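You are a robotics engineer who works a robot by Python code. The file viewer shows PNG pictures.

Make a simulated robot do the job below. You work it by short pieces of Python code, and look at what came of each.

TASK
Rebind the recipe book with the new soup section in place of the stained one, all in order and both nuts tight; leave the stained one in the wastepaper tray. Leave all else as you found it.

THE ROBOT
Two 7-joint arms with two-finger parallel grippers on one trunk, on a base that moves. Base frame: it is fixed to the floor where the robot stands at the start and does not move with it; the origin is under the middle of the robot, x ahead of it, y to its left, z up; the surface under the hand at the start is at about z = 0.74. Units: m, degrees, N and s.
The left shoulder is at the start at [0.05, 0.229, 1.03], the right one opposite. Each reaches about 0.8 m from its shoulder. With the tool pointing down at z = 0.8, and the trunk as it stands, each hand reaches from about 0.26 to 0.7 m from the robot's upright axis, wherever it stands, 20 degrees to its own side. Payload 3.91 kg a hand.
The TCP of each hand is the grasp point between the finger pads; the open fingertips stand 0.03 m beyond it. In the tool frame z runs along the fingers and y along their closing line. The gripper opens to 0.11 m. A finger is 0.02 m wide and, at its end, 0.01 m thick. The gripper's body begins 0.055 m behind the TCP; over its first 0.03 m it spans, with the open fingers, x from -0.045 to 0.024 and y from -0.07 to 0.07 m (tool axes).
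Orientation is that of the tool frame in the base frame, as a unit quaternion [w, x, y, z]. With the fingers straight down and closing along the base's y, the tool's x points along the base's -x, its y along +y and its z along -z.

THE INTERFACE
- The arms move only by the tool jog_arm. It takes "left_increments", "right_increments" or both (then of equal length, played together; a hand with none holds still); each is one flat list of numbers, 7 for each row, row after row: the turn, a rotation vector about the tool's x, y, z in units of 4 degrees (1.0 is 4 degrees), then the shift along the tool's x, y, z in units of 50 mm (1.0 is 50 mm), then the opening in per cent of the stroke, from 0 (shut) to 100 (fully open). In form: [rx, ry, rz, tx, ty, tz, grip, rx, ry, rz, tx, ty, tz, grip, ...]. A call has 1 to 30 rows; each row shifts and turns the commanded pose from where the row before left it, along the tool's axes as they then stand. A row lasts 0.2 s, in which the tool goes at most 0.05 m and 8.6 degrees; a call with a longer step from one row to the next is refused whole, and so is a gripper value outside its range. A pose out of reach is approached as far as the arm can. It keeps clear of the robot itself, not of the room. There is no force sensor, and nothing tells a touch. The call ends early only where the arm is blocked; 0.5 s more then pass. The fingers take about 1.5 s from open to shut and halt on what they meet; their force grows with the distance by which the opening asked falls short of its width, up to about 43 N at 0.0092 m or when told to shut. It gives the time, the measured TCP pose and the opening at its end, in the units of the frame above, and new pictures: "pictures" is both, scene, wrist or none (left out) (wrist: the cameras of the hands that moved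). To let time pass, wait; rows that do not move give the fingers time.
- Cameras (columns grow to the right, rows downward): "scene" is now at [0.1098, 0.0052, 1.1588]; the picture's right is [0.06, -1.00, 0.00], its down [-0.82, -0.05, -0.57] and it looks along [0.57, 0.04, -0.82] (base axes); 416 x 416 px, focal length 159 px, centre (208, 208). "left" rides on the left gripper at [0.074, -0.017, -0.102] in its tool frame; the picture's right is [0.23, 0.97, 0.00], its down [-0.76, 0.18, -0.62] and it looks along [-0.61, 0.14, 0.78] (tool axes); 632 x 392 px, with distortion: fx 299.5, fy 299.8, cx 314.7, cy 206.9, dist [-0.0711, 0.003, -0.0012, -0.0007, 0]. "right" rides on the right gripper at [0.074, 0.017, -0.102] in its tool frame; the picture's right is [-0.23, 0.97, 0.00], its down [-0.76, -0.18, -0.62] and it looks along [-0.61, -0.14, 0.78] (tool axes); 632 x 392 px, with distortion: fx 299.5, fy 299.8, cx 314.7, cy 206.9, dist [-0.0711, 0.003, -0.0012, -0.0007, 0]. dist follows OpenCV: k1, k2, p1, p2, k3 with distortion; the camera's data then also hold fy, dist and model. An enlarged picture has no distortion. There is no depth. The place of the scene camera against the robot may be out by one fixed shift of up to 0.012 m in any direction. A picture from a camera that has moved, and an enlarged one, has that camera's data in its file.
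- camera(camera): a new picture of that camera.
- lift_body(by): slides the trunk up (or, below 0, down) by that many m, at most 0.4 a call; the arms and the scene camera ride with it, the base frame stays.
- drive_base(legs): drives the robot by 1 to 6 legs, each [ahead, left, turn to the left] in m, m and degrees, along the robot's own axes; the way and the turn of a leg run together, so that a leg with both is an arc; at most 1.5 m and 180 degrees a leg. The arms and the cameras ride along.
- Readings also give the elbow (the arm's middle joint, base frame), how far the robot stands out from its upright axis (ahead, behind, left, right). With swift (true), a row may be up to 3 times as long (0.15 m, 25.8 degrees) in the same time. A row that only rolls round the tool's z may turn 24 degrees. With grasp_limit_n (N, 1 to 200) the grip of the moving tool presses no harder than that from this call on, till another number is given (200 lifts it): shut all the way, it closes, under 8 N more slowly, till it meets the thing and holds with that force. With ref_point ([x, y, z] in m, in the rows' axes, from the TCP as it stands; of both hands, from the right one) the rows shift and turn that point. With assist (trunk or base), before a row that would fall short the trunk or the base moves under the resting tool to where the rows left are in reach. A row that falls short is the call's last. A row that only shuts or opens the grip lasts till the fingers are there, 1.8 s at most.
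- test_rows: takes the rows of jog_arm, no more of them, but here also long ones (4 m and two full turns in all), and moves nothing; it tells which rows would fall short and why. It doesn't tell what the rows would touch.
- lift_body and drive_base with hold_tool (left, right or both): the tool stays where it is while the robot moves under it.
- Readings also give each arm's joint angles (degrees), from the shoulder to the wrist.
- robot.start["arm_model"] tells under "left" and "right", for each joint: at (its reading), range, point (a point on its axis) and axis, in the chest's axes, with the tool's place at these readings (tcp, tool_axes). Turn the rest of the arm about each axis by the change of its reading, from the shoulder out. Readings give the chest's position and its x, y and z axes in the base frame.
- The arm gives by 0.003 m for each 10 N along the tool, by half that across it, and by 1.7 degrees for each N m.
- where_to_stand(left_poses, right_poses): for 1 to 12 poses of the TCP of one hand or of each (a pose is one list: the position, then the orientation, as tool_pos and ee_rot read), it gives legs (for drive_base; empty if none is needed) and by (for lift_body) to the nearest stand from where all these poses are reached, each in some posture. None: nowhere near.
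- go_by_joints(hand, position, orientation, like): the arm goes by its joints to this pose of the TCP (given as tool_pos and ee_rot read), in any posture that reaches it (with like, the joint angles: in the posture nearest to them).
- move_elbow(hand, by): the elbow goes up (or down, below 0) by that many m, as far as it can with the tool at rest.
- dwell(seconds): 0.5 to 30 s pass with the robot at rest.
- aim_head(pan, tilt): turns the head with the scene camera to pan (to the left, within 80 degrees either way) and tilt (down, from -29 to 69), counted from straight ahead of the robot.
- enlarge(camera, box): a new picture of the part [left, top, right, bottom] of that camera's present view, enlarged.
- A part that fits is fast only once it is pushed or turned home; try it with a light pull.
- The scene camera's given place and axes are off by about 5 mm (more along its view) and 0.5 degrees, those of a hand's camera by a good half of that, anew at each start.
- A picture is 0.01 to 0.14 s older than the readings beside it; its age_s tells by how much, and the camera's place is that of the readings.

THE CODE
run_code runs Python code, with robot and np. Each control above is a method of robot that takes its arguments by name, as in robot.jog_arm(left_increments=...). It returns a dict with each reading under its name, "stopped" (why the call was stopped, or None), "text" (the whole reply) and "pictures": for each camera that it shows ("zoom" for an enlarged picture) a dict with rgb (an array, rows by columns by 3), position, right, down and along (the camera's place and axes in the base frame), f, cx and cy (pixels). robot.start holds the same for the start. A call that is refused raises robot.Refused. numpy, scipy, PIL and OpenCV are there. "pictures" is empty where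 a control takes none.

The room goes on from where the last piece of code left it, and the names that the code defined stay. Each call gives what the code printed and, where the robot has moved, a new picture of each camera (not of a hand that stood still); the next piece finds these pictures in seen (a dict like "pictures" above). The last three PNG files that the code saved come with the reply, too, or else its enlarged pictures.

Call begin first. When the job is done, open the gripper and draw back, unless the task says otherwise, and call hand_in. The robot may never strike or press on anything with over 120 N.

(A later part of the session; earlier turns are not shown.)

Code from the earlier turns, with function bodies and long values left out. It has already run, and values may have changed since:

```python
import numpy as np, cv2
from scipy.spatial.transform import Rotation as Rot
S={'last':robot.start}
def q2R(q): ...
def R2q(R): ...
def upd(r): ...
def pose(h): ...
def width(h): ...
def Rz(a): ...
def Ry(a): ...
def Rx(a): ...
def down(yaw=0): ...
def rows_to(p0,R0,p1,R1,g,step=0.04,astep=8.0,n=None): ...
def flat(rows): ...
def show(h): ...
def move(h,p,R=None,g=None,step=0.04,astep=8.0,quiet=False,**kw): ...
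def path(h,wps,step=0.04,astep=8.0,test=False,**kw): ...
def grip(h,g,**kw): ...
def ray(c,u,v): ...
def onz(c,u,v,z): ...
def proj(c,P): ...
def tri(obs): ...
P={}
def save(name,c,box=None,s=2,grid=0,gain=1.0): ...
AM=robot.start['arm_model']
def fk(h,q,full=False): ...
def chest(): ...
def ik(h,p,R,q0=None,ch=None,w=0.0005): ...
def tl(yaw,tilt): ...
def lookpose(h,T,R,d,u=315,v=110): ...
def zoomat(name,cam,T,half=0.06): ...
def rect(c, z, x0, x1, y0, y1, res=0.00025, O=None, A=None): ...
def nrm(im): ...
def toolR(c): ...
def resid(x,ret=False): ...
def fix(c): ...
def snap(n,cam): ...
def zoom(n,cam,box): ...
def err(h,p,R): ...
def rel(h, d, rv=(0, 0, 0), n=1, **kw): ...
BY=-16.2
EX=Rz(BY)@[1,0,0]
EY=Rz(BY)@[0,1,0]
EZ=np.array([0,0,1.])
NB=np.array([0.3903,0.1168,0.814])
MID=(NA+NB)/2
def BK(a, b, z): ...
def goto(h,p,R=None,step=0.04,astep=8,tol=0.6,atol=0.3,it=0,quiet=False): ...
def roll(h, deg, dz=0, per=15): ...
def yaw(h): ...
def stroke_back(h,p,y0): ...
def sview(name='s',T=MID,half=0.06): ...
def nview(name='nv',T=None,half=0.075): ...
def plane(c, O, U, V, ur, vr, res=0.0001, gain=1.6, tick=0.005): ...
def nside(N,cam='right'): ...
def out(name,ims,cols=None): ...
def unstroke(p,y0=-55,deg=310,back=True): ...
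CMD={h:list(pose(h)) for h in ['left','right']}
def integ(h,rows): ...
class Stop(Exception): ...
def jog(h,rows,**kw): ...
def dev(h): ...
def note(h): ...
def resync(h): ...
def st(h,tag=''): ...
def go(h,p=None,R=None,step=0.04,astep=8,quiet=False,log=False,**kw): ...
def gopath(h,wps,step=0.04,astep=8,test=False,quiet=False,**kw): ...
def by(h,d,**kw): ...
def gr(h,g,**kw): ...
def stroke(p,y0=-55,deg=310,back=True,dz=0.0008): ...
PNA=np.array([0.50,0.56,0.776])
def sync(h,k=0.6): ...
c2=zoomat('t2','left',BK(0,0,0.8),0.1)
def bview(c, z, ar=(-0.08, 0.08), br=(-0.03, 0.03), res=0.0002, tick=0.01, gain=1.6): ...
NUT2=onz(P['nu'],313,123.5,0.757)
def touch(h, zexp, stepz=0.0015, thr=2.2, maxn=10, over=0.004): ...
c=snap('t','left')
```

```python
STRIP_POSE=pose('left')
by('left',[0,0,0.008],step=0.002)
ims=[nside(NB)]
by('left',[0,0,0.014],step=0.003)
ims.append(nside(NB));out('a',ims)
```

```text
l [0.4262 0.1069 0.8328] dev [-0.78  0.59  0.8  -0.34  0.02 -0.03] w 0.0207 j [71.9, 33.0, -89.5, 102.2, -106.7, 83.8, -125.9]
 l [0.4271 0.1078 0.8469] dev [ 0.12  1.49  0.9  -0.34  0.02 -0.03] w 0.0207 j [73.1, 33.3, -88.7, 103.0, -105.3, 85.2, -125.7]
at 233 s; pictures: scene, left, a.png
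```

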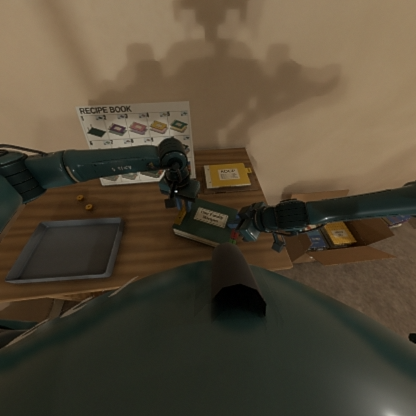

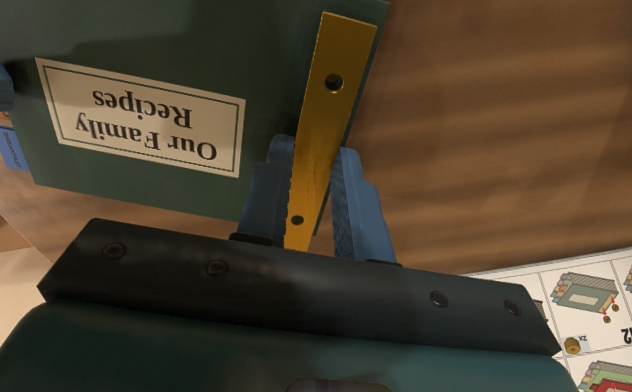

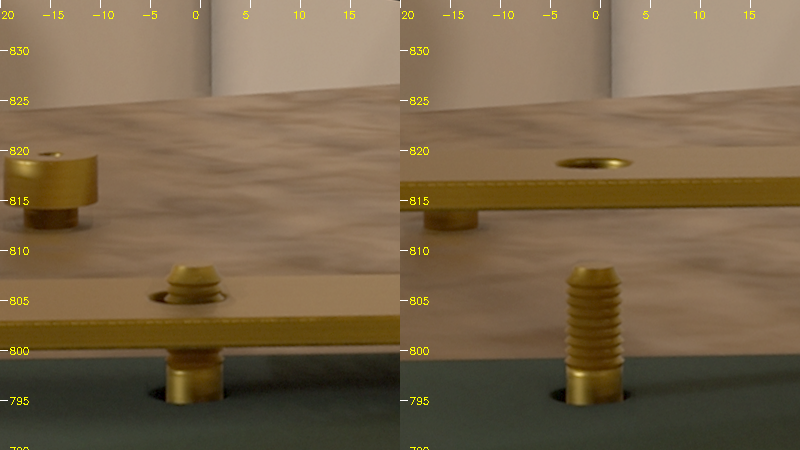

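```python
by('left',[0,0,0.04]);sync('left')
PST=np.array([0.455,0.65,0.7705])
gopath('left',[([0.44,0.40,0.89],tl(30,0)),(PST+[0,0,0.06],tl(60,0))],step=0.03);sync('left')
go('left',PST+[0,0,0.012],step=0.02);sync('left')
go('left',PST+[0,0,0.004],step=0.004)
touch('left',0.7705,thr=1.5)
by('left',[0,0,0.001])
STRIP_PARK=pose('left')
gr('left',34);by('left',[0,0,0.06],step=0.02);sync('left')
```

```text
l [0.4272 0.1072 0.8872] dev [ 0.22  0.89  1.2  -0.34  0.02 -0.03] w 0.0207 j [76.8, 34.0, -86.1, 105.2, -101.3, 89.2, -125.0]
 l [0.4544 0.6519 0.8308] dev [-0.6   1.9   0.3   0.17 -0.3   0.  ] w 0.0207 j [70.3, 61.2, -81.8, 33.0, -87.6, 76.9, -149.2]
 l [0.4546 0.6483 0.783 ] dev [-0.4  -1.7   0.5   0.07 -0.12  0.26] w 0.0207 j [65.0, 55.0, -80.7, 23.1, -85.0, 72.2, -153.5]
 l [0.4542 0.6491 0.7756] dev [-0.8  -0.9   1.1   0.13  0.01  0.26] w 0.0207 j [64.3, 52.9, -80.3, 19.2, -84.5, 71.7, -155.6]
touch [(0.7741, 1.1), (0.7721, 0.6), (0.7709, 0.9), (0.7707, 2.2)]
 l [0.4539 0.6494 0.7712] dev [-1.1  -0.6   1.7   0.13  0.01  0.26] w 0.0207 j [64.0, 50.8, -80.6, 15.1, -83.5, 71.3, -157.8]
 l [0.4541 0.6497 0.8291] dev [-0.9  -0.3  -0.4   0.13  0.01  0.26] w 0.037 j [69.8, 61.5, -82.1, 34.1, -87.2, 76.3, -148.1]
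at 245 s; pictures: scene, left
```

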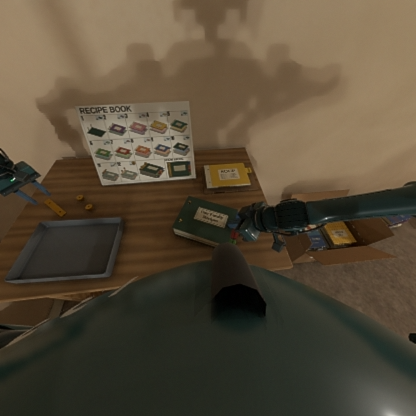

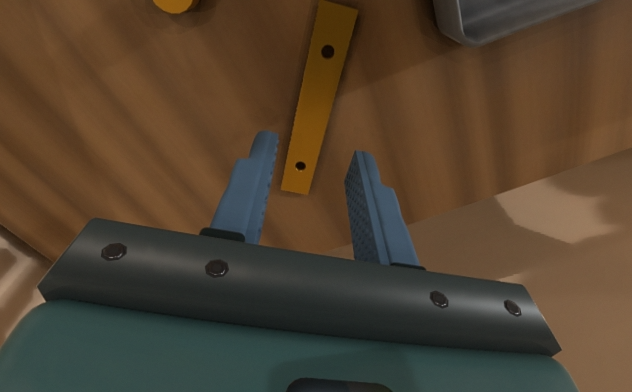

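```python
CMD['right']=[pose('right')[0]+[0,0,-0.0065],pose('right')[1]]
by('right',[0,0,0.05]);sync('right',1)
gopath('right',[(BK(0.02,-0.2,0.90),tl(20,0))]);sync('right')
roll('right',BY-90-20,per=20);sync('right')
RT=tl(BY-90,0)
gr('right',38)
go('right',BK(0.051,-0.19,0.87),RT);sync('right')
q=S['last']['right_joint angles']
for p,R in [(BK(0.051,-0.19,0.815),RT),(BK(-0.051,-0.19,0.80),RT),([0.55,0.19,0.78],tl(-80,0)),([0.45,0.19,0.78],tl(-80,0)),([0.44,0.29,0.78],tl(10,0)),([0.3,0.36,0.8],tl(-80,0)),([0.72,-0.155,0.79],tl(-80,0))]:
    print(np.round(p,3),ik('right',p,R,q))
for t in (20,35,45):
    R=tl(254,t);p=lookpose('left',BK(0,0,0.80),R,0.24);print(t,p,ik('left',p,R,[60,36,-77,111,-114,93,147]))
```

```text
r [ 0.3725 -0.0688  0.8685] dev [-0.4  -1.8   0.9  -0.53  0.58 -0.21] w 0.0 j [92.4, 45.1, -119.5, 129.3, -134.2, 38.7, -133.9]
 r [ 0.3939 -0.0928  0.9008] dev [ 1.59 -0.91  0.8   0.27 -0.19 -0.08] w 0.0 j [101.8, 29.9, -113.4, 112.5, -87.0, 69.8, -120.0]
 r [ 0.4267 -0.091   0.8695] dev [ 1.83 -0.07 -0.5   0.34  0.11  0.03] w 0.0414 j [99.4, 26.5, -116.9, 103.5, -86.5, 65.9, 0.4]
[ 0.425 -0.091  0.815] (array([  93.5,   24.2, -120.1,  100.1,  -91.9,   61.2,    1.7]), 0.0, 0.0)
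[ 0.327 -0.062  0.8  ] (array([  90.2,   21.4, -121. ,  116. , -104.5,   62.4,   24.3]), 0.0, 0.0)
[0.55 0.19 0.78] (array([  68.4,  -22. ,  -90.1,   29.6, -108.6,   58.1,  -45.9]), 0.0204, 18.65)
[0.45 0.19 0.78] (array([  66.2,  -22. ,  -90.1,   42.8, -112.1,   74.4,  -33.2]), 0.0054, 5.61)
[0.44 0.29 0.78] (array([  61.9,  -22. ,  -90. ,   48.9, -118.6,   54.8, -116.2]), 0.0304, 26.42)
[0.3  0.36 0.8 ] (array([  52.1,  -22. ,  -90. ,   67.1, -130.1,   53.4,   -9.9]), 0.0428, 36.16)
[ 0.72  -0.155  0.79 ] (array([  75.2,   -2.5, -108.8,    7.5,  -75.5,   53.1,  -89.1]), 0.0225, 19.89)
20 [0.4395 0.1558 0.9111] (array([ 61.1,  45.1, -61.6, 103. , -91.9,  89.1, 126.5]), 0.0, 0.0)
35 [0.447  0.1818 0.8941] (array([ 52.1,  48.8, -53.8,  95.2, -80.9,  84.3, 111.6]), 0.0, 0.0)
45 [0.4511 0.1964 0.8791] (array([ 45.6,  48.1, -47.7,  87.9, -74.2,  84.8, 101.6]), 0.0, 0.0)
at 251 s; pictures: scene, right
```

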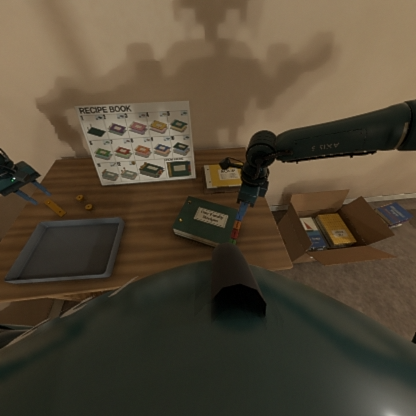

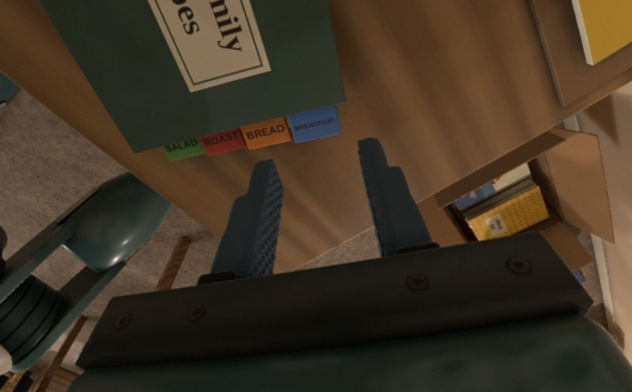

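```python
def margin(h,p,R,ch,seeds=None):
    rg=np.array(AM[h]['range']);best=(-99,None)
    for q0 in seeds or ([95,25,-115,100,-90,62,0],[75,10,-90,70,-100,80,-20],[110,0,-130,70,-60,55,-30]):
        q,e,a=ik(h,p,R,q0,ch)
        if e<0.001:
            m=min((q-rg[:,0]).min(),(rg[:,1]-q).min())
            if m>best[0]:best=(round(float(m)),q)
    return best
T=[('blue',BK(0.051,-0.19,0.83),RT),('green',BK(-0.051,-0.19,0.80),RT),('p1a',[0.56,0.19,0.78],tl(-80,0)),('p1b',[0.46,0.18,0.78],tl(-80,0)),('p2',[0.44,0.19,0.78],tl(0,0)),('tray',[0.3,0.36,0.8],tl(-80,0)),('new',[0.72,-0.155,0.79],tl(-80,0))]
for bx,byy,hd,cz in [(0,0,0,1.05),(0.0,0.13,8,1.07),(0.03,0.13,10,1.07),(0.0,0.15,20,1.07),(0.03,0.05,25,1.07)]:
    ch=(np.array([bx,byy,cz]),Rz(hd))
    print((bx,byy,hd,cz),[(n,margin('right',p,R,ch)[0]) for n,p,R in T])
r=upd(robot.aim_head(pan=0,tilt=69))
```

```text
(0, 0, 0, 1.05) [('blue', 35), ('green', 22), ('p1a', -99), ('p1b', -99), ('p2', -99), ('tray', -99), ('new', -99)]
(0.0, 0.13, 8, 1.07) [('blue', 26), ('green', 7), ('p1a', 27), ('p1b', 35), ('p2', 34), ('tray', 5), ('new', -99)]
(0.03, 0.13, 10, 1.07) [('blue', 17), ('green', -99), ('p1a', 32), ('p1b', 33), ('p2', 34), ('tray', 6), ('new', 8)]
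(0.0, 0.15, 20, 1.07) [('blue', 17), ('green', -99), ('p1a', 34), ('p1b', 32), ('p2', 35), ('tray', 22), ('new', 11)]
(0.03, 0.05, 25, 1.07) [('blue', 7), ('green', -99), ('p1a', 35), ('p1b', 32), ('p2', 34), ('tray', 8), ('new', 36)]
at 252 s; pictures: scene
```

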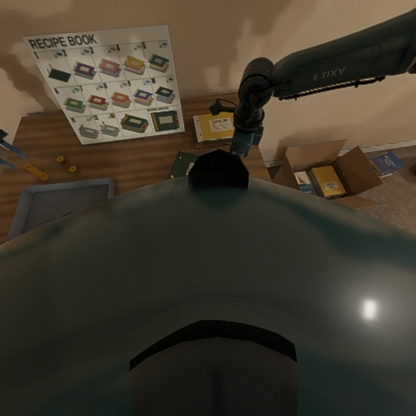

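```python
upd(robot.aim_head(pan=0,tilt=48))
for bx,byy,hd,cz in [(-0.01,0.12,3,1.07),(-0.01,0.12,3,1.12),(-0.02,0.14,6,1.10),(0,0.10,0,1.10)]:
    ch=(np.array([bx,byy,cz]),Rz(hd))
    print((bx,byy,hd,cz),[(n,margin('right',p,R,ch)[0]) for n,p,R in T[:5]])
gr('right',100)
gopath('right',[([0.38,-0.2,0.92],RT),([0.30,-0.36,0.90],tl(-190,0))],test=True)
gopath('right',[([0.38,-0.2,0.92],RT),([0.30,-0.36,0.90],tl(-190,0))]);sync('right')
go('right',None,tl(-225,0));c=snap('base1','right')
```

```text
(-0.01, 0.12, 3, 1.07) [('blue', 29), ('green', 13), ('p1a', 12), ('p1b', 28), ('p2', 28)]
(-0.01, 0.12, 3, 1.12) [('blue', 34), ('green', 17), ('p1a', 7), ('p1b', 27), ('p2', 26)]
(-0.02, 0.14, 6, 1.1) [('blue', 32), ('green', 14), ('p1a', 20), ('p1b', 34), ('p2', 34)]
(0, 0.1, 0, 1.1) [('blue', 30), ('green', 16), ('p1a', -99), ('p1b', 20), ('p2', 20)]
every row is in reach 15
 r [ 0.3007 -0.3599  0.8998] dev [ 0.7   0.1  -0.2  -0.08  0.35  0.13] w 0.1097 j [110.8, 91.2, -122.3, 131.4, -97.8, 81.9, 50.8]
 r [ 0.2991 -0.3599  0.9008] dev [-1.32  0.04  0.92 -0.3  -0.12 -0.28] w 0.1097 j [108.2, 91.3, -119.6, 131.7, -98.1, 81.8, 86.4]
at 259 s; pictures: scene, right
```

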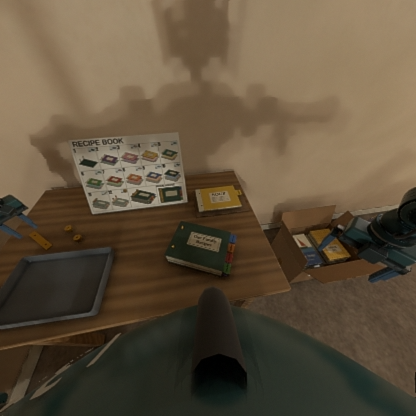

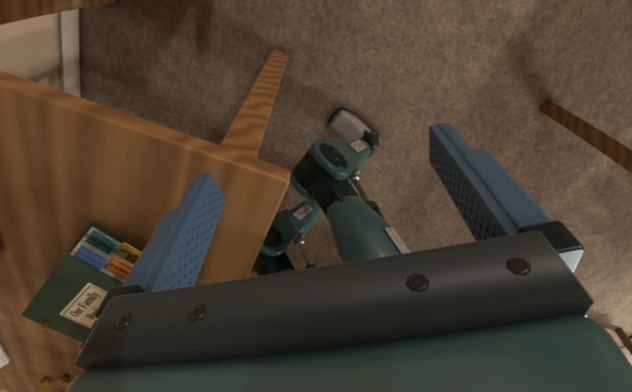

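```python
gopath('right',[([0.27,-0.40,0.86],tl(-250,35))],test=True)
gopath('right',[([0.27,-0.40,0.86],tl(-250,35))]);c=snap('base2','right')
save('a',np.ascontiguousarray(c['rgb'][::-1,::-1]),gain=1.6);print(c['position'])
```

```text
every row is in reach 6
 r [ 0.2684 -0.4001  0.8613] dev [-1.6  -0.1   1.3   0.03 -0.06 -0.03] w 0.1097 j [102.2, 97.6, -124.4, 106.8, -62.9, 77.7, 70.9]
[ 0.2972 -0.5217  0.8996]
at 261 s; pictures: scene, right, a.png
```

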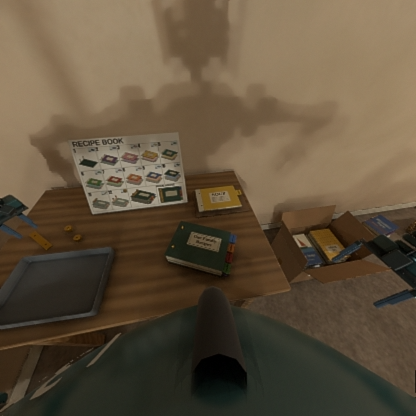

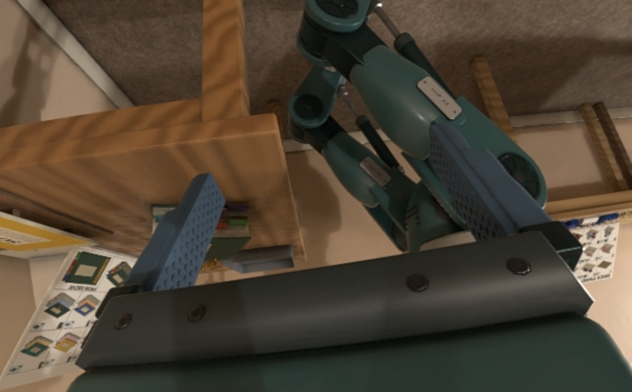

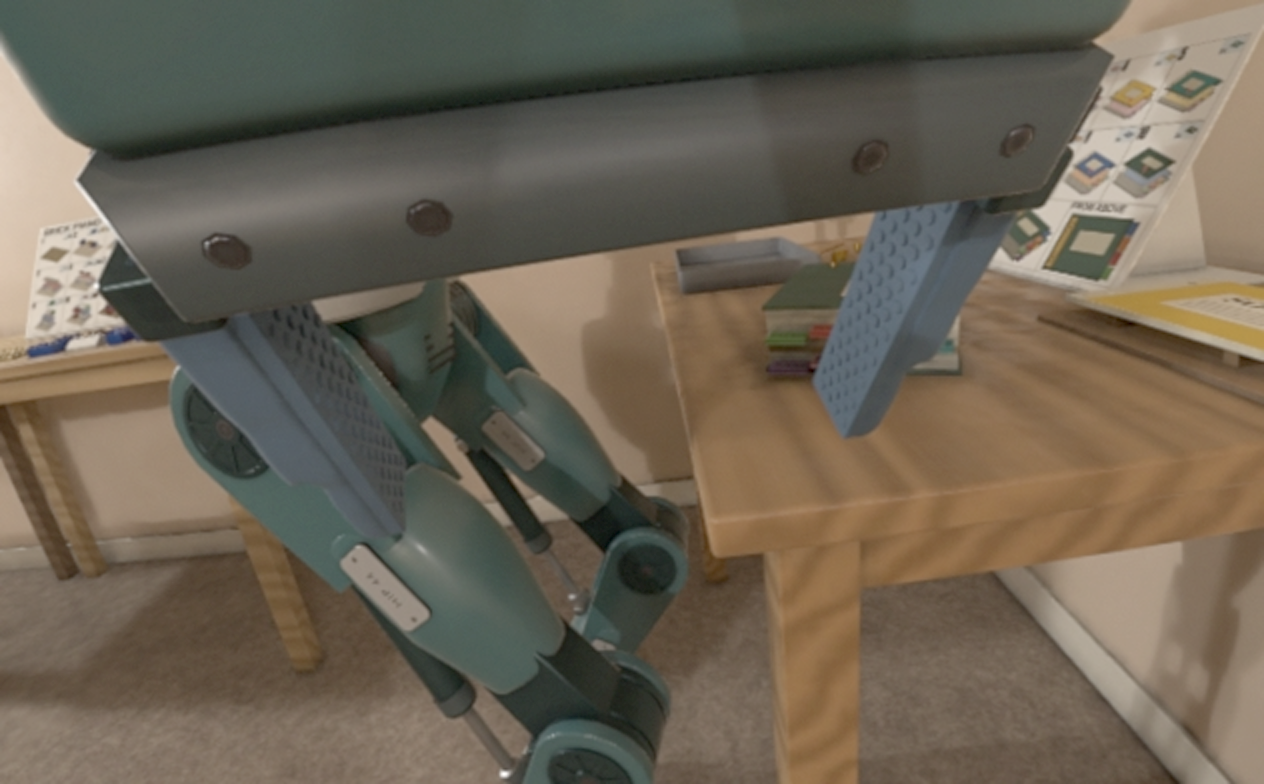

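```python
gopath('right',[([0.33,-0.33,0.92],tl(-190,0)),([0.38,-0.25,0.92],tl(-110,0))])
gopath('left',[([0.44,0.60,0.92],tl(60,0)),([0.38,0.35,0.94],tl(120,0))])
def drive(legs):
    r=upd(robot.drive_base(legs=legs));print(r['stopped'],r['robot x, y, heading'],r['chest position'])
    for h in CMD: CMD[h]=list(pose(h))
    return r
def lift(d):
    r=upd(robot.lift_body(by=d));print(r['stopped'],r['chest position'])
    for h in CMD: CMD[h]=list(pose(h))
drive([[-0.005,0.13,5]])
lift(-0.03)
gr('right',38)
go('right',BK(0.051,-0.19,0.90),RT);sync('right')
go('right',BK(0.051,-0.18,0.86),RT);sync('right')
c=zoomat('t2','right',BK(0.02,-0.18,0.79),0.08)
out('a',[bview(c,0.791,(-0.04,0.08),(-0.22,-0.15),0.0001,0.005)])
```

```text
r [ 0.3797 -0.2497  0.921 ] dev [-0.3   0.3   1.   -0.07  0.09  0.3 ] w 0.1097 j [105.2, 60.8, -114.3, 121.9, -89.5, 76.9, -10.7]
 l [0.3797 0.3522 0.9414] dev [-0.3   2.2   1.4  -0.14  0.21 -0.  ] w 0.037 j [75.6, 77.3, -77.1, 117.0, -93.0, 90.5, -20.6]
None [-0.0134, 0.1242, 4.8] [-0.0111, 0.1295, 1.1491]
None [-0.0102, 0.1296, 1.1182]
 r [ 0.4248 -0.0914  0.9019] dev [-0.07 -0.47  1.9   0.02  0.16 -0.06] w 0.0416 j [104.4, 57.5, -112.6, 113.4, -86.9, 77.6, -15.0]
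 r [ 0.428  -0.0817  0.8603] dev [ 0.34 -0.37  0.3   0.   -0.   -0.06] w 0.0416 j [99.0, 54.9, -114.0, 111.6, -91.4, 72.7, -13.2]
at 274 s; pictures: scene, right, left, a.png
```

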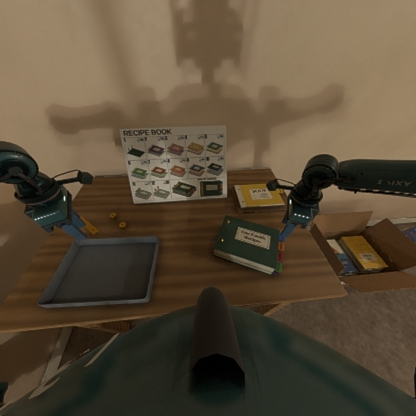

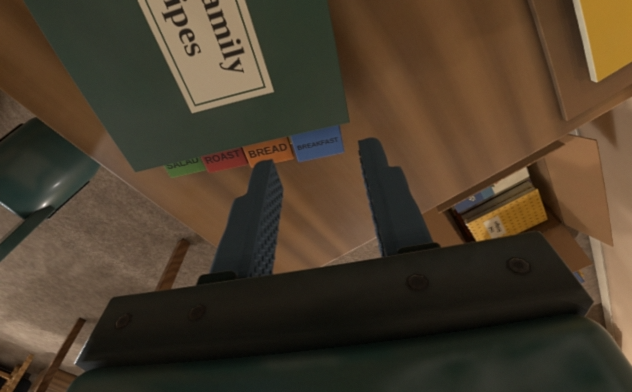

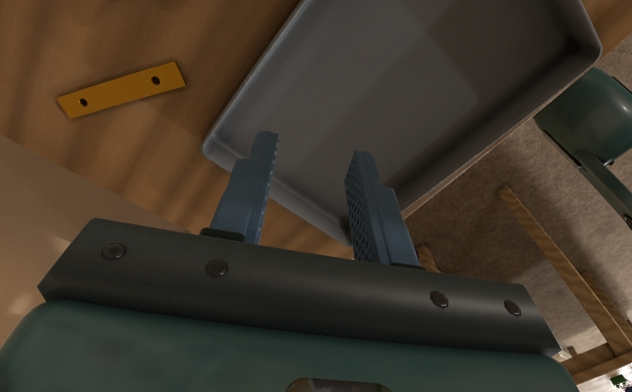

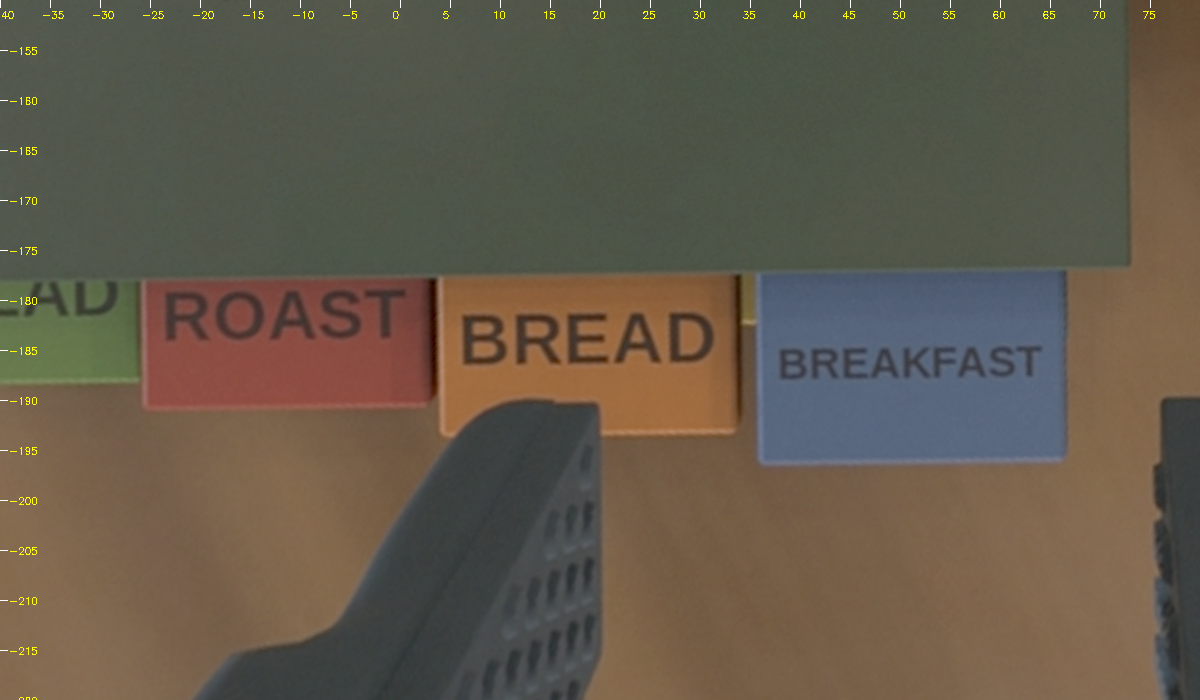

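```python
RT=tl(-15.6-90,0)
go('right',BK(0.0513,-0.188,0.83),RT,step=0.015);sync('right')
def tview(h,c,zt,xr=(-0.03,0.03),yr=(-0.04,0.04),res=0.0001,tick=0.005):
    # plane z=zt of the tool frame, seen from above; right = tool y, up = tool x
    p,R=c['tool'];return plane(c,p+R[:,2]*zt,R[:,1],R[:,0],yr,xr,res,1.6,tick)
def toB(p): return np.array([(p-MID)@EX,(p-MID)@EY,p[2]])
c=zoomat('t2','right',BK(0.051,-0.18,0.79),0.06)
p,R=pose('right');print(toB(p))
out('a',[tview('right',c,0.03,(-0.02,0.025),(-0.035,0.035)),tview('right',c,p[2]-0.791,(-0.02,0.025),(-0.035,0.035)),tview('right',c,p[2]-0.795,(-0.02,0.025),(-0.035,0.035))],cols=2)
```

```text
r [ 0.4252 -0.0893  0.8302] dev [-0.51 -0.2   0.2  -0.02 -0.16 -0.09] w 0.0416 j [96.5, 55.1, -116.9, 110.8, -94.4, 68.5, -13.9]
[ 0.0509 -0.1883  0.8302]
at 275 s; pictures: scene, right, a.png
```

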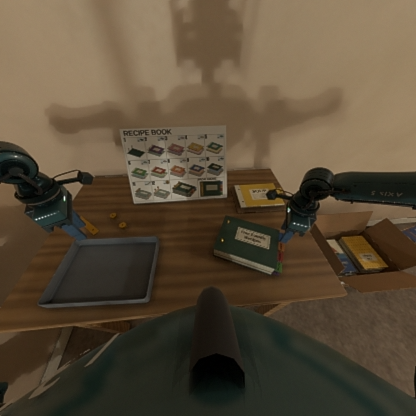

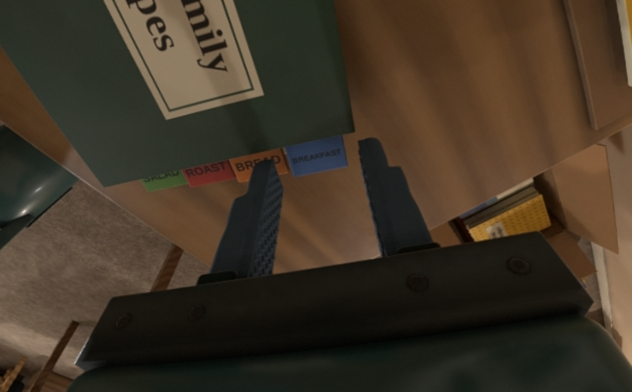

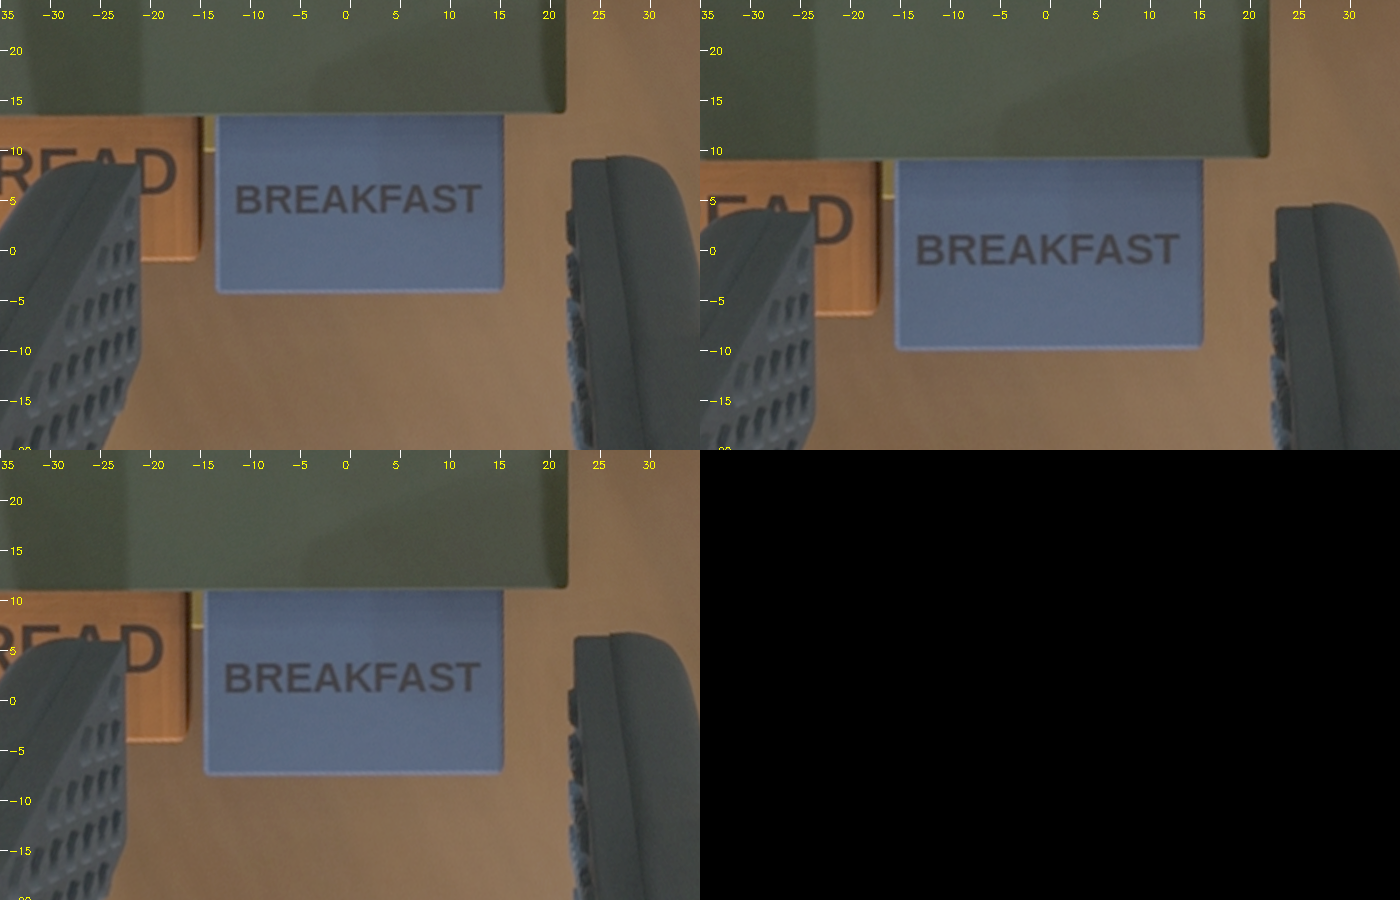

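```python
ROB=tl(254,35);POB=lookpose('left',BK(0,0,0.80),ROB,0.24)
gr('left',100)
gopath('left',[([0.40,0.36,0.94],tl(200,0)),(POB+[0,0.05,0.03],tl(254,20)),(POB,ROB)]);sync('left')
go('right',BK(0.0508,-0.1883,0.820),step=0.004)
touch('right',0.8153,thr=1.5)
by('right',[0,0,0.0012])
gr('right',0);st('right')
TABP={'blue':pose('right')}
def spine(name='sp',half=0.1):
    c=zoomat(name,'left',BK(0,0,0.80),half)
    return plane(c,BK(0,0.014,0),-EX,EZ,(-0.08,0.08),(0.735,0.85),0.0002,1.6,0.01)
c=zoomat('t2','right',BK(0.051,-0.18,0.79),0.06)
out('a',[spine(),tview('right',c,pose('right')[0][2]-0.791,(-0.02,0.025),(-0.035,0.035))])
```

```text
l [0.4457 0.1789 0.8924] dev [-1.25 -2.91 -1.7   0.1   0.04 -0.04] w 0.1094 j [67.9, 26.6, -70.5, 88.1, -81.8, 77.4, 124.7]
 r [ 0.4265 -0.0901  0.8204] dev [ 1.35 -0.85  0.4  -0.03 -0.22 -0.03] w 0.0416 j [95.7, 54.7, -117.0, 110.2, -95.0, 67.9, -13.8]
touch [(0.817, -1.5), (0.8165, -0.5), (0.8144, -1.1), (0.8142, 0.2), (0.814, 1.5), (0.8152, 4.2)]
 r [ 0.4249 -0.089   0.8154] dev [-0.25  0.25  3.2   0.13  0.33 -0.03] w 0.0414 j [94.9, 54.5, -116.9, 109.6, -94.9, 67.4, -14.2]
 r [ 0.424  -0.0882  0.8155] dev [-1.15  1.05  3.3   0.24  0.56  0.13] w 0.03 j [94.8, 54.4, -116.9, 109.7, -94.8, 67.5, -14.3]
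at 286 s; pictures: scene, right, left, a.png
```

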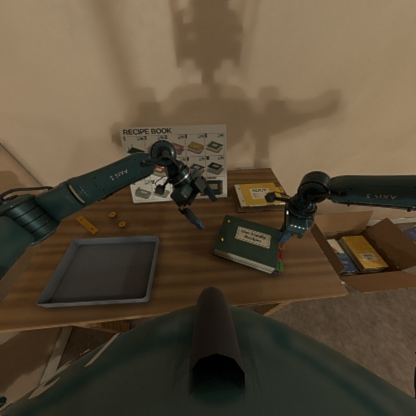

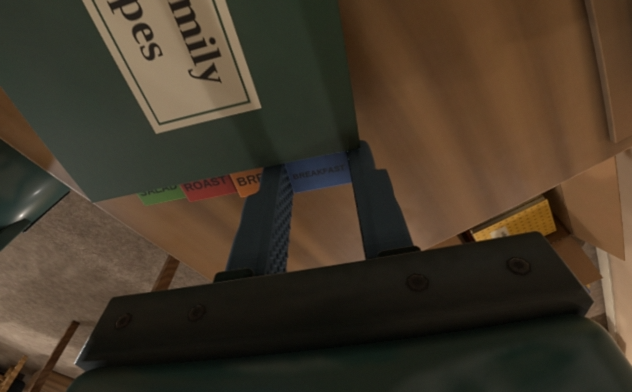

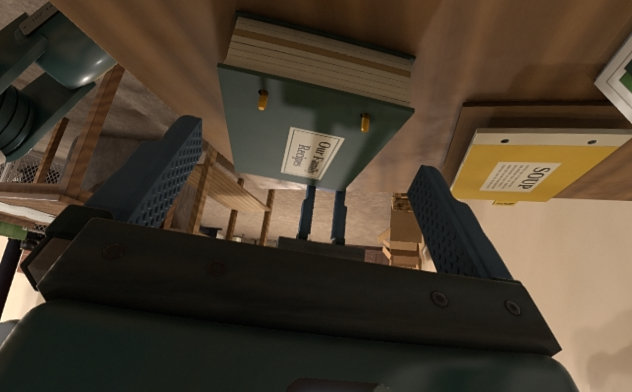

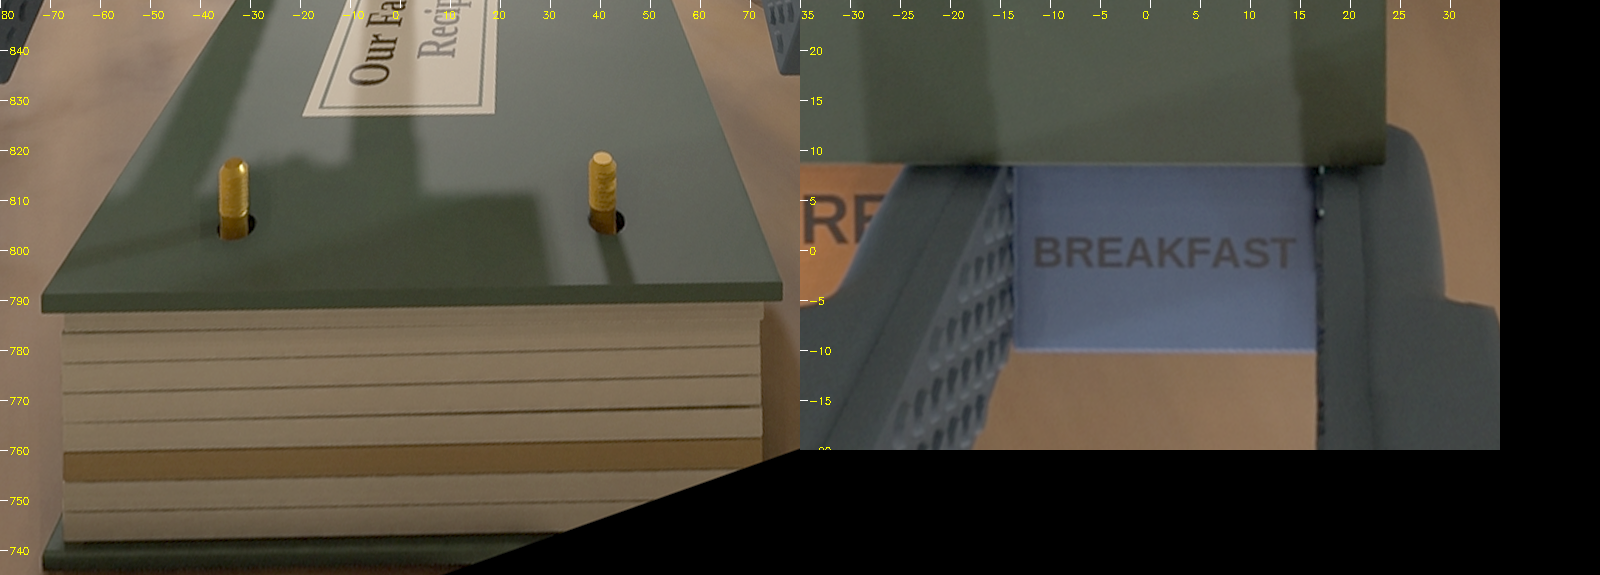

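```python
ims=[]
by('right',[0,0,0.0033],step=0.002)
for d in (0.004,0.004):
    by('right',[0,0,d],step=0.0015);ims.append(spine())
out('a',ims)
```

```text
r [ 0.4243 -0.0882  0.8159] dev [-0.85  1.05  0.4   0.15  0.49  0.13] w 0.03 j [94.9, 54.5, -116.9, 109.8, -94.9, 67.6, -14.2]
 r [ 0.4266 -0.0898  0.8174] dev [ 1.45 -0.55 -2.1  -0.24  0.05  0.29] w 0.03 j [95.2, 54.5, -116.8, 109.9, -95.2, 68.0, -14.1]
 r [ 0.4259 -0.0898  0.821 ] dev [ 0.75 -0.55 -2.5  -0.49  0.   -0.04] w 0.03 j [95.7, 54.7, -116.6, 110.3, -95.0, 68.6, -13.8]
at 288 s; pictures: scene, right, a.png
```

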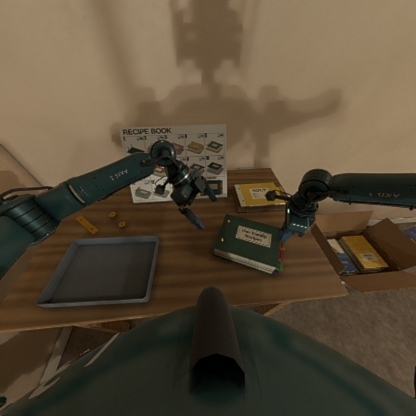

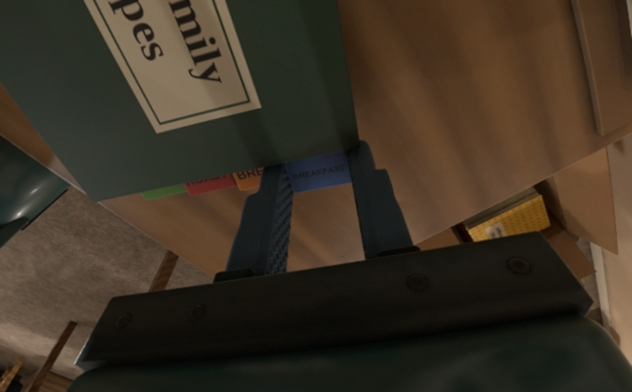

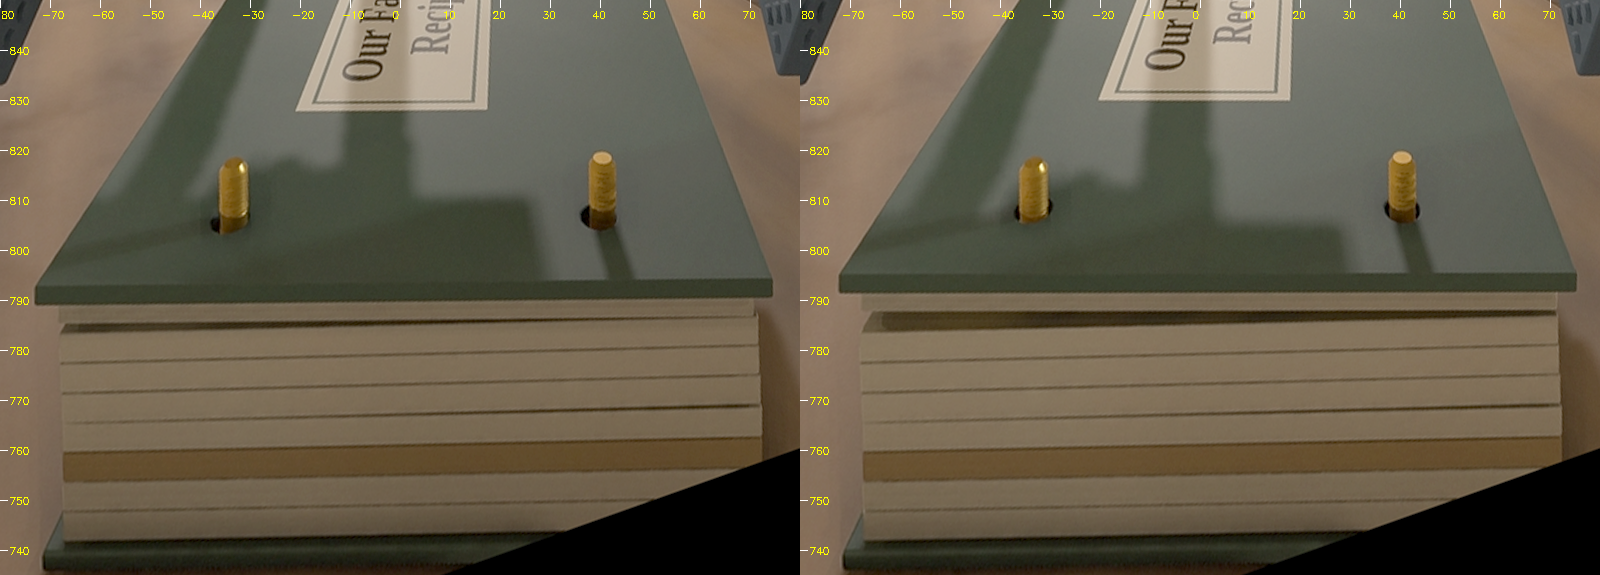

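```python
ims=[]
by('right',[0,0,0.006],step=0.0015);ims.append(spine());a=snap('h0','right')
upd(robot.dwell(seconds=5));ims.append(spine());b=snap('h1','right');st('right')
out('a',ims)
def shift(a,b,box):
    x0,y0,x1,y1=box;A=cv2.cvtColor(a['rgb'][y0:y1,x0:x1],cv2.COLOR_RGB2GRAY).astype(np.float32);B=cv2.cvtColor(b['rgb'][y0:y1,x0:x1],cv2.COLOR_RGB2GRAY).astype(np.float32)
    W=np.eye(2,3,dtype=np.float32);cc,W=cv2.findTransformECC(A,B,W,cv2.MOTION_AFFINE,(3,100,1e-6));return cc,W
print(shift(a,b,(100,5,270,140)));print(shift(P['t2_f'],b,(100,5,270,140)))
```

```text
r [ 0.4252 -0.0881  0.8285] dev [ 0.05  1.15 -1.   -0.49  0.   -0.04] w 0.03 j [96.4, 55.0, -116.2, 110.9, -94.5, 69.5, -13.7]
 r [ 0.4252 -0.0881  0.8284] dev [ 0.05  1.15 -1.1  -0.49  0.   -0.04] w 0.03 j [96.4, 54.9, -116.2, 110.9, -94.5, 69.5, -13.7]
(0.9998240902813613, array([[ 0.9979, -0.0001,  0.2934],
       [-0.0001,  0.9994, -0.0388]], dtype=float32))
(0.9989809575940801, array([[ 0.9855,  0.0007,  1.7381],
       [-0.0023,  0.9959,  0.1649]], dtype=float32))
at 295 s; pictures: scene, right, a.png
```

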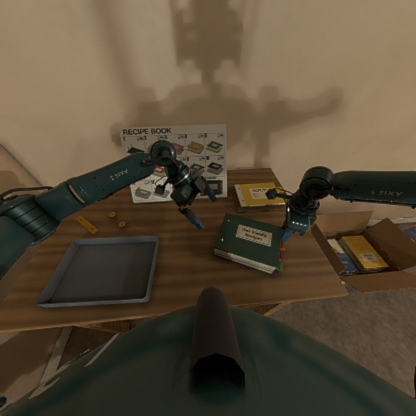

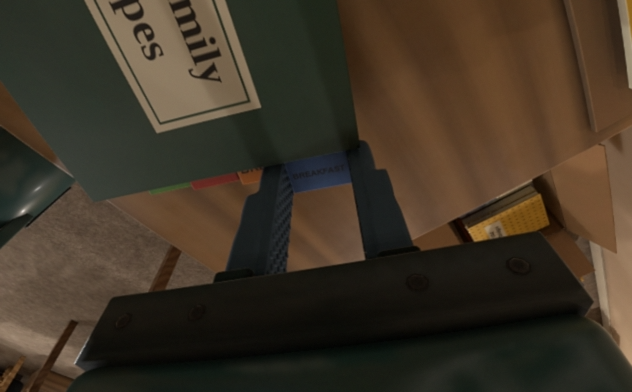

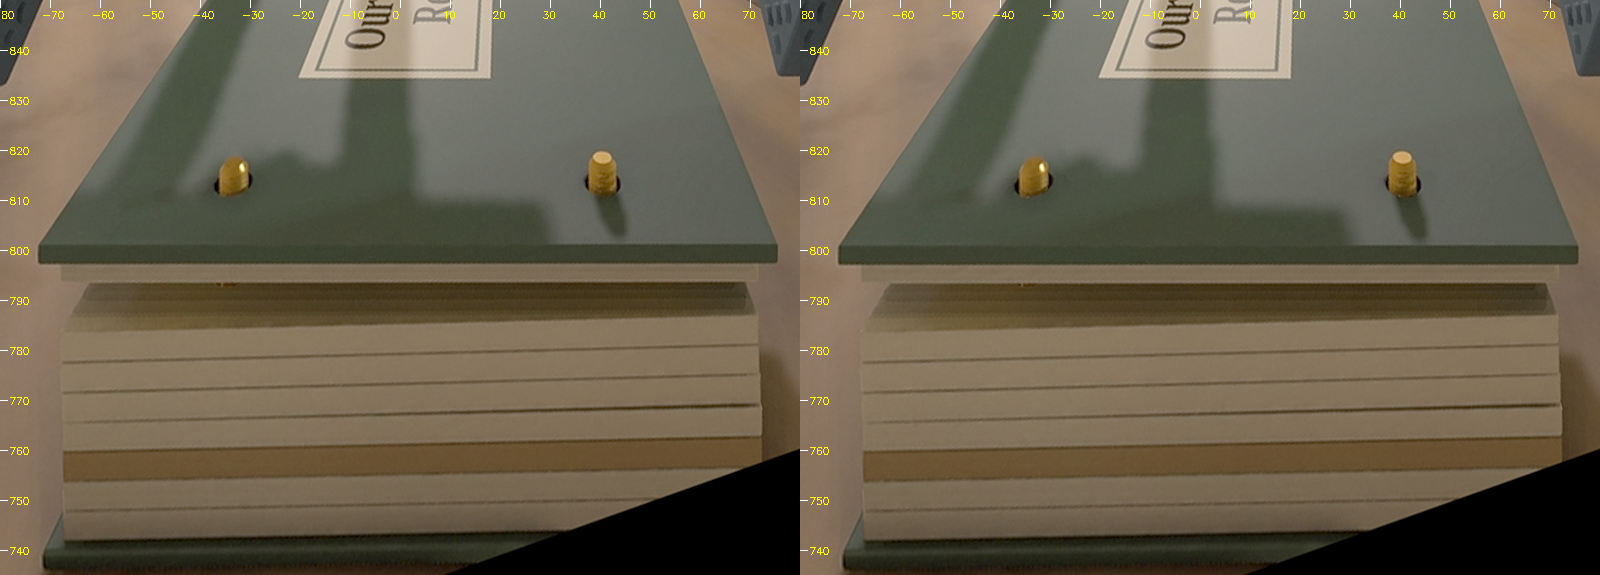

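```python
def rv(v): return Rot.from_rotvec(np.radians(v)).as_matrix()
go('right',CMD['right'][0]+[0,0,0.003],rv(1.0*EX+0.6*EY)@CMD['right'][1],step=0.001,astep=0.4)
ims=[spine()]
by('right',[0,0,0.02],step=0.002);ims.append(spine())
out('a',ims)
def SF(center,th): # section frame -> function(a,b,z), b from the hole line
    ex=Rz(th)@[1,0,0];ey=Rz(th)@[0,1,0];o=np.array([center[0],center[1],0])+0.081*ey
    return lambda a,b,z: o+a*ex+b*ey+[0,0,z]
PK=SF((0.475,0.255),-85)
for a in (0.051,-0.04):
    print(PK(a,-0.188,0.78),ik('right',PK(a,-0.188,0.78),tl(-175,0),[95,20,-115,100,-90,62,60]))
```

```text
r [ 0.4265 -0.0891  0.8315] dev [ 1.35  0.15 -1.   -0.34  0.1   0.13] w 0.03 j [96.4, 55.7, -115.6, 110.5, -93.0, 69.2, -15.3]
 r [ 0.4273 -0.0892  0.8509] dev [ 2.15  0.05 -1.6  -0.34  0.1   0.13] w 0.03 j [98.4, 56.5, -114.3, 111.7, -91.3, 71.8, -15.4]
[0.3729 0.1949 0.78  ] (array([  89.4,    4.5, -116. ,   92.3,  -91.8,   64. ,   88.2]), 0.0, 0.0)
[0.3649 0.2855 0.78  ] (array([  86.3,  -11.4, -113.7,   74.6,  -87.4,   66.9,   86. ]), 0.0, 0.0)
at 298 s; pictures: scene, right, a.png
```

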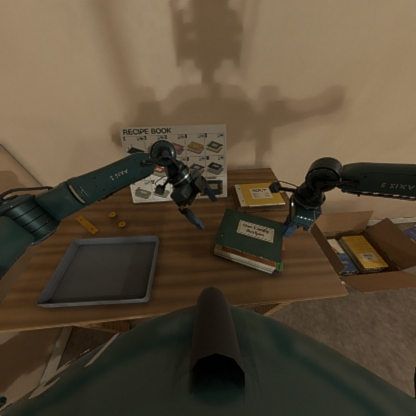

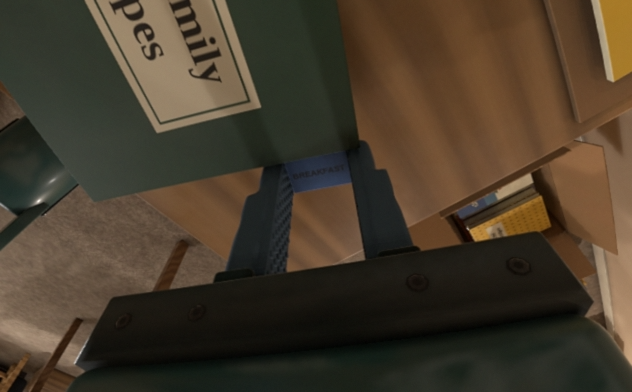

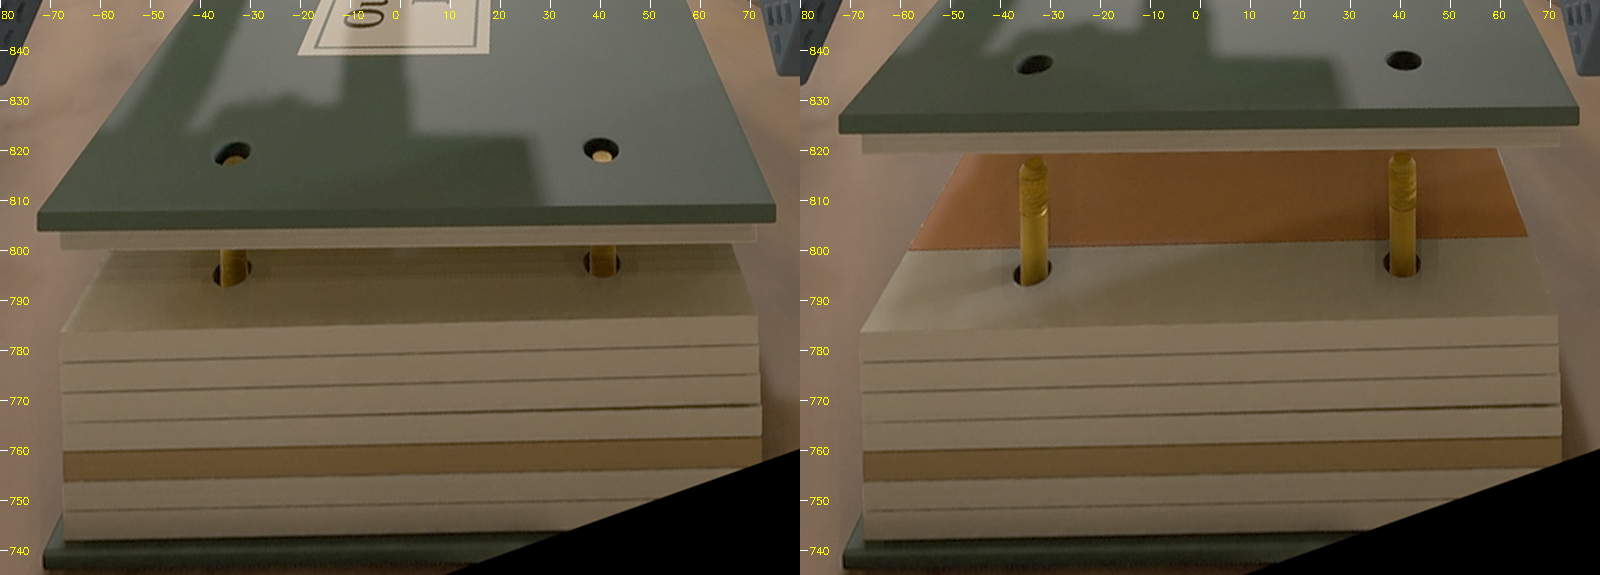

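```python
RL2=tl(262,30);PL2=np.array([0.42,0.50,0.91])
def left_away(): gopath('left',[(POB+[0,0.08,0.02],ROB),(PL2,RL2)],step=0.045,quiet=True);sync('left')
def left_in(): gopath('left',[(POB+[0,0.08,0.02],ROB),(POB,ROB)],step=0.045,quiet=True);sync('left')
left_away();st('left')
by('right',[0,0,0.015],step=0.005,quiet=True)
Rh=CMD['right'][1];Rk=Rz(-85+15.6)@Rh
pk=PK(0.051,-0.188,0.866)
gopath('right',[(CMD['right'][0]+[-0.002,0.006,0],Rh)],quiet=True)
gopath('right',[(pk,Rk)],step=0.015,astep=4)
sync('right',0.5)
go('right',PK(0.051,-0.188,0.79),step=0.01)
print(shift(P['h1'],snap('t','right'),(100,5,270,140)))
```

```text
l [0.4204 0.5035 0.9076] dev [ 0.16  1.4  -0.96 -0.16  0.06 -0.14] w 0.1094 j [64.0, 64.2, -61.4, 84.6, -71.2, 91.1, 95.7]
 r [0.3729 0.1947 0.8629] dev [ 0.05 -0.17 -3.1   0.03 -0.04  0.44] w 0.0299 j [95.6, 8.5, -106.5, 98.7, -87.8, 73.1, 88.7]
 r [0.372  0.1946 0.7893] dev [-0.85 -0.27 -0.7   0.02 -0.02  0.22] w 0.0299 j [87.9, 6.5, -112.1, 94.5, -95.1, 67.3, 89.0]
(0.9874090168978334, array([[ 0.995 , -0.0011,  0.5947],
       [-0.0006,  0.9993, -0.0837]], dtype=float32))
at 309 s; pictures: scene, right, left
```

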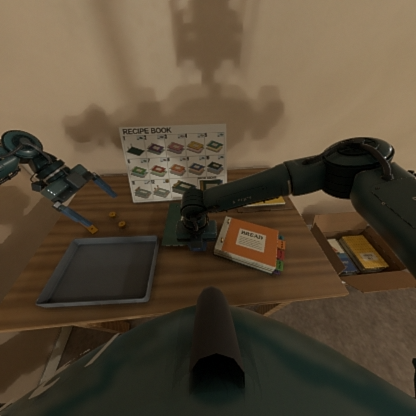

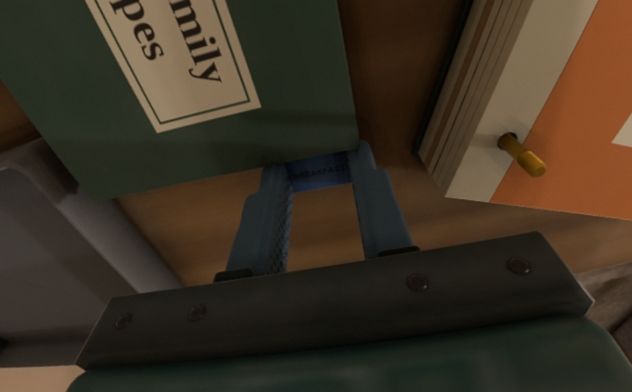

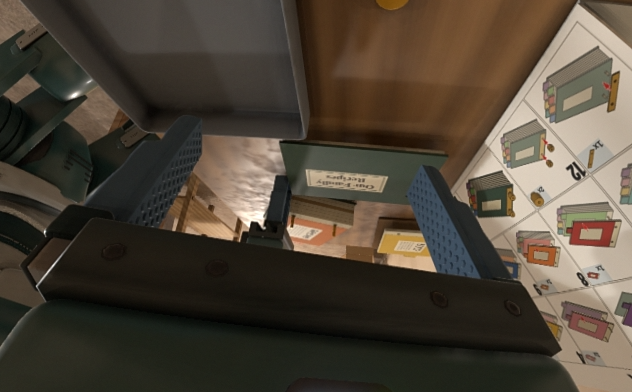

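```python
cl=snap('t','left');cr=snap('t3','right');co=P['ov1']
print('tray corner',tri([(cl,303,134),(co,326,97)]))
print('tray corner2',tri([(cl,140,133),(P['ov2'],0,0)]) if 0 else onz(cl,145,133,0.775), onz(co,535,123,0.775))
print('cover corner',onz(cr,97,199,0.769))
c=zoomat('t2','left',[0.42,0.31,0.76],0.12);save('a',np.ascontiguousarray(c['rgb'][::-1,::-1]),s=1.5,gain=1.6)
```

```text
tray corner (array([0.4002, 0.3444, 0.7702]), [0.0003, 0.0003])
tray corner2 [0.2099 0.3117 0.775 ] [0.3604 0.6179 0.775 ]
cover corner [0.3749 0.3148 0.769 ]
at 309 s; pictures: a.png
```

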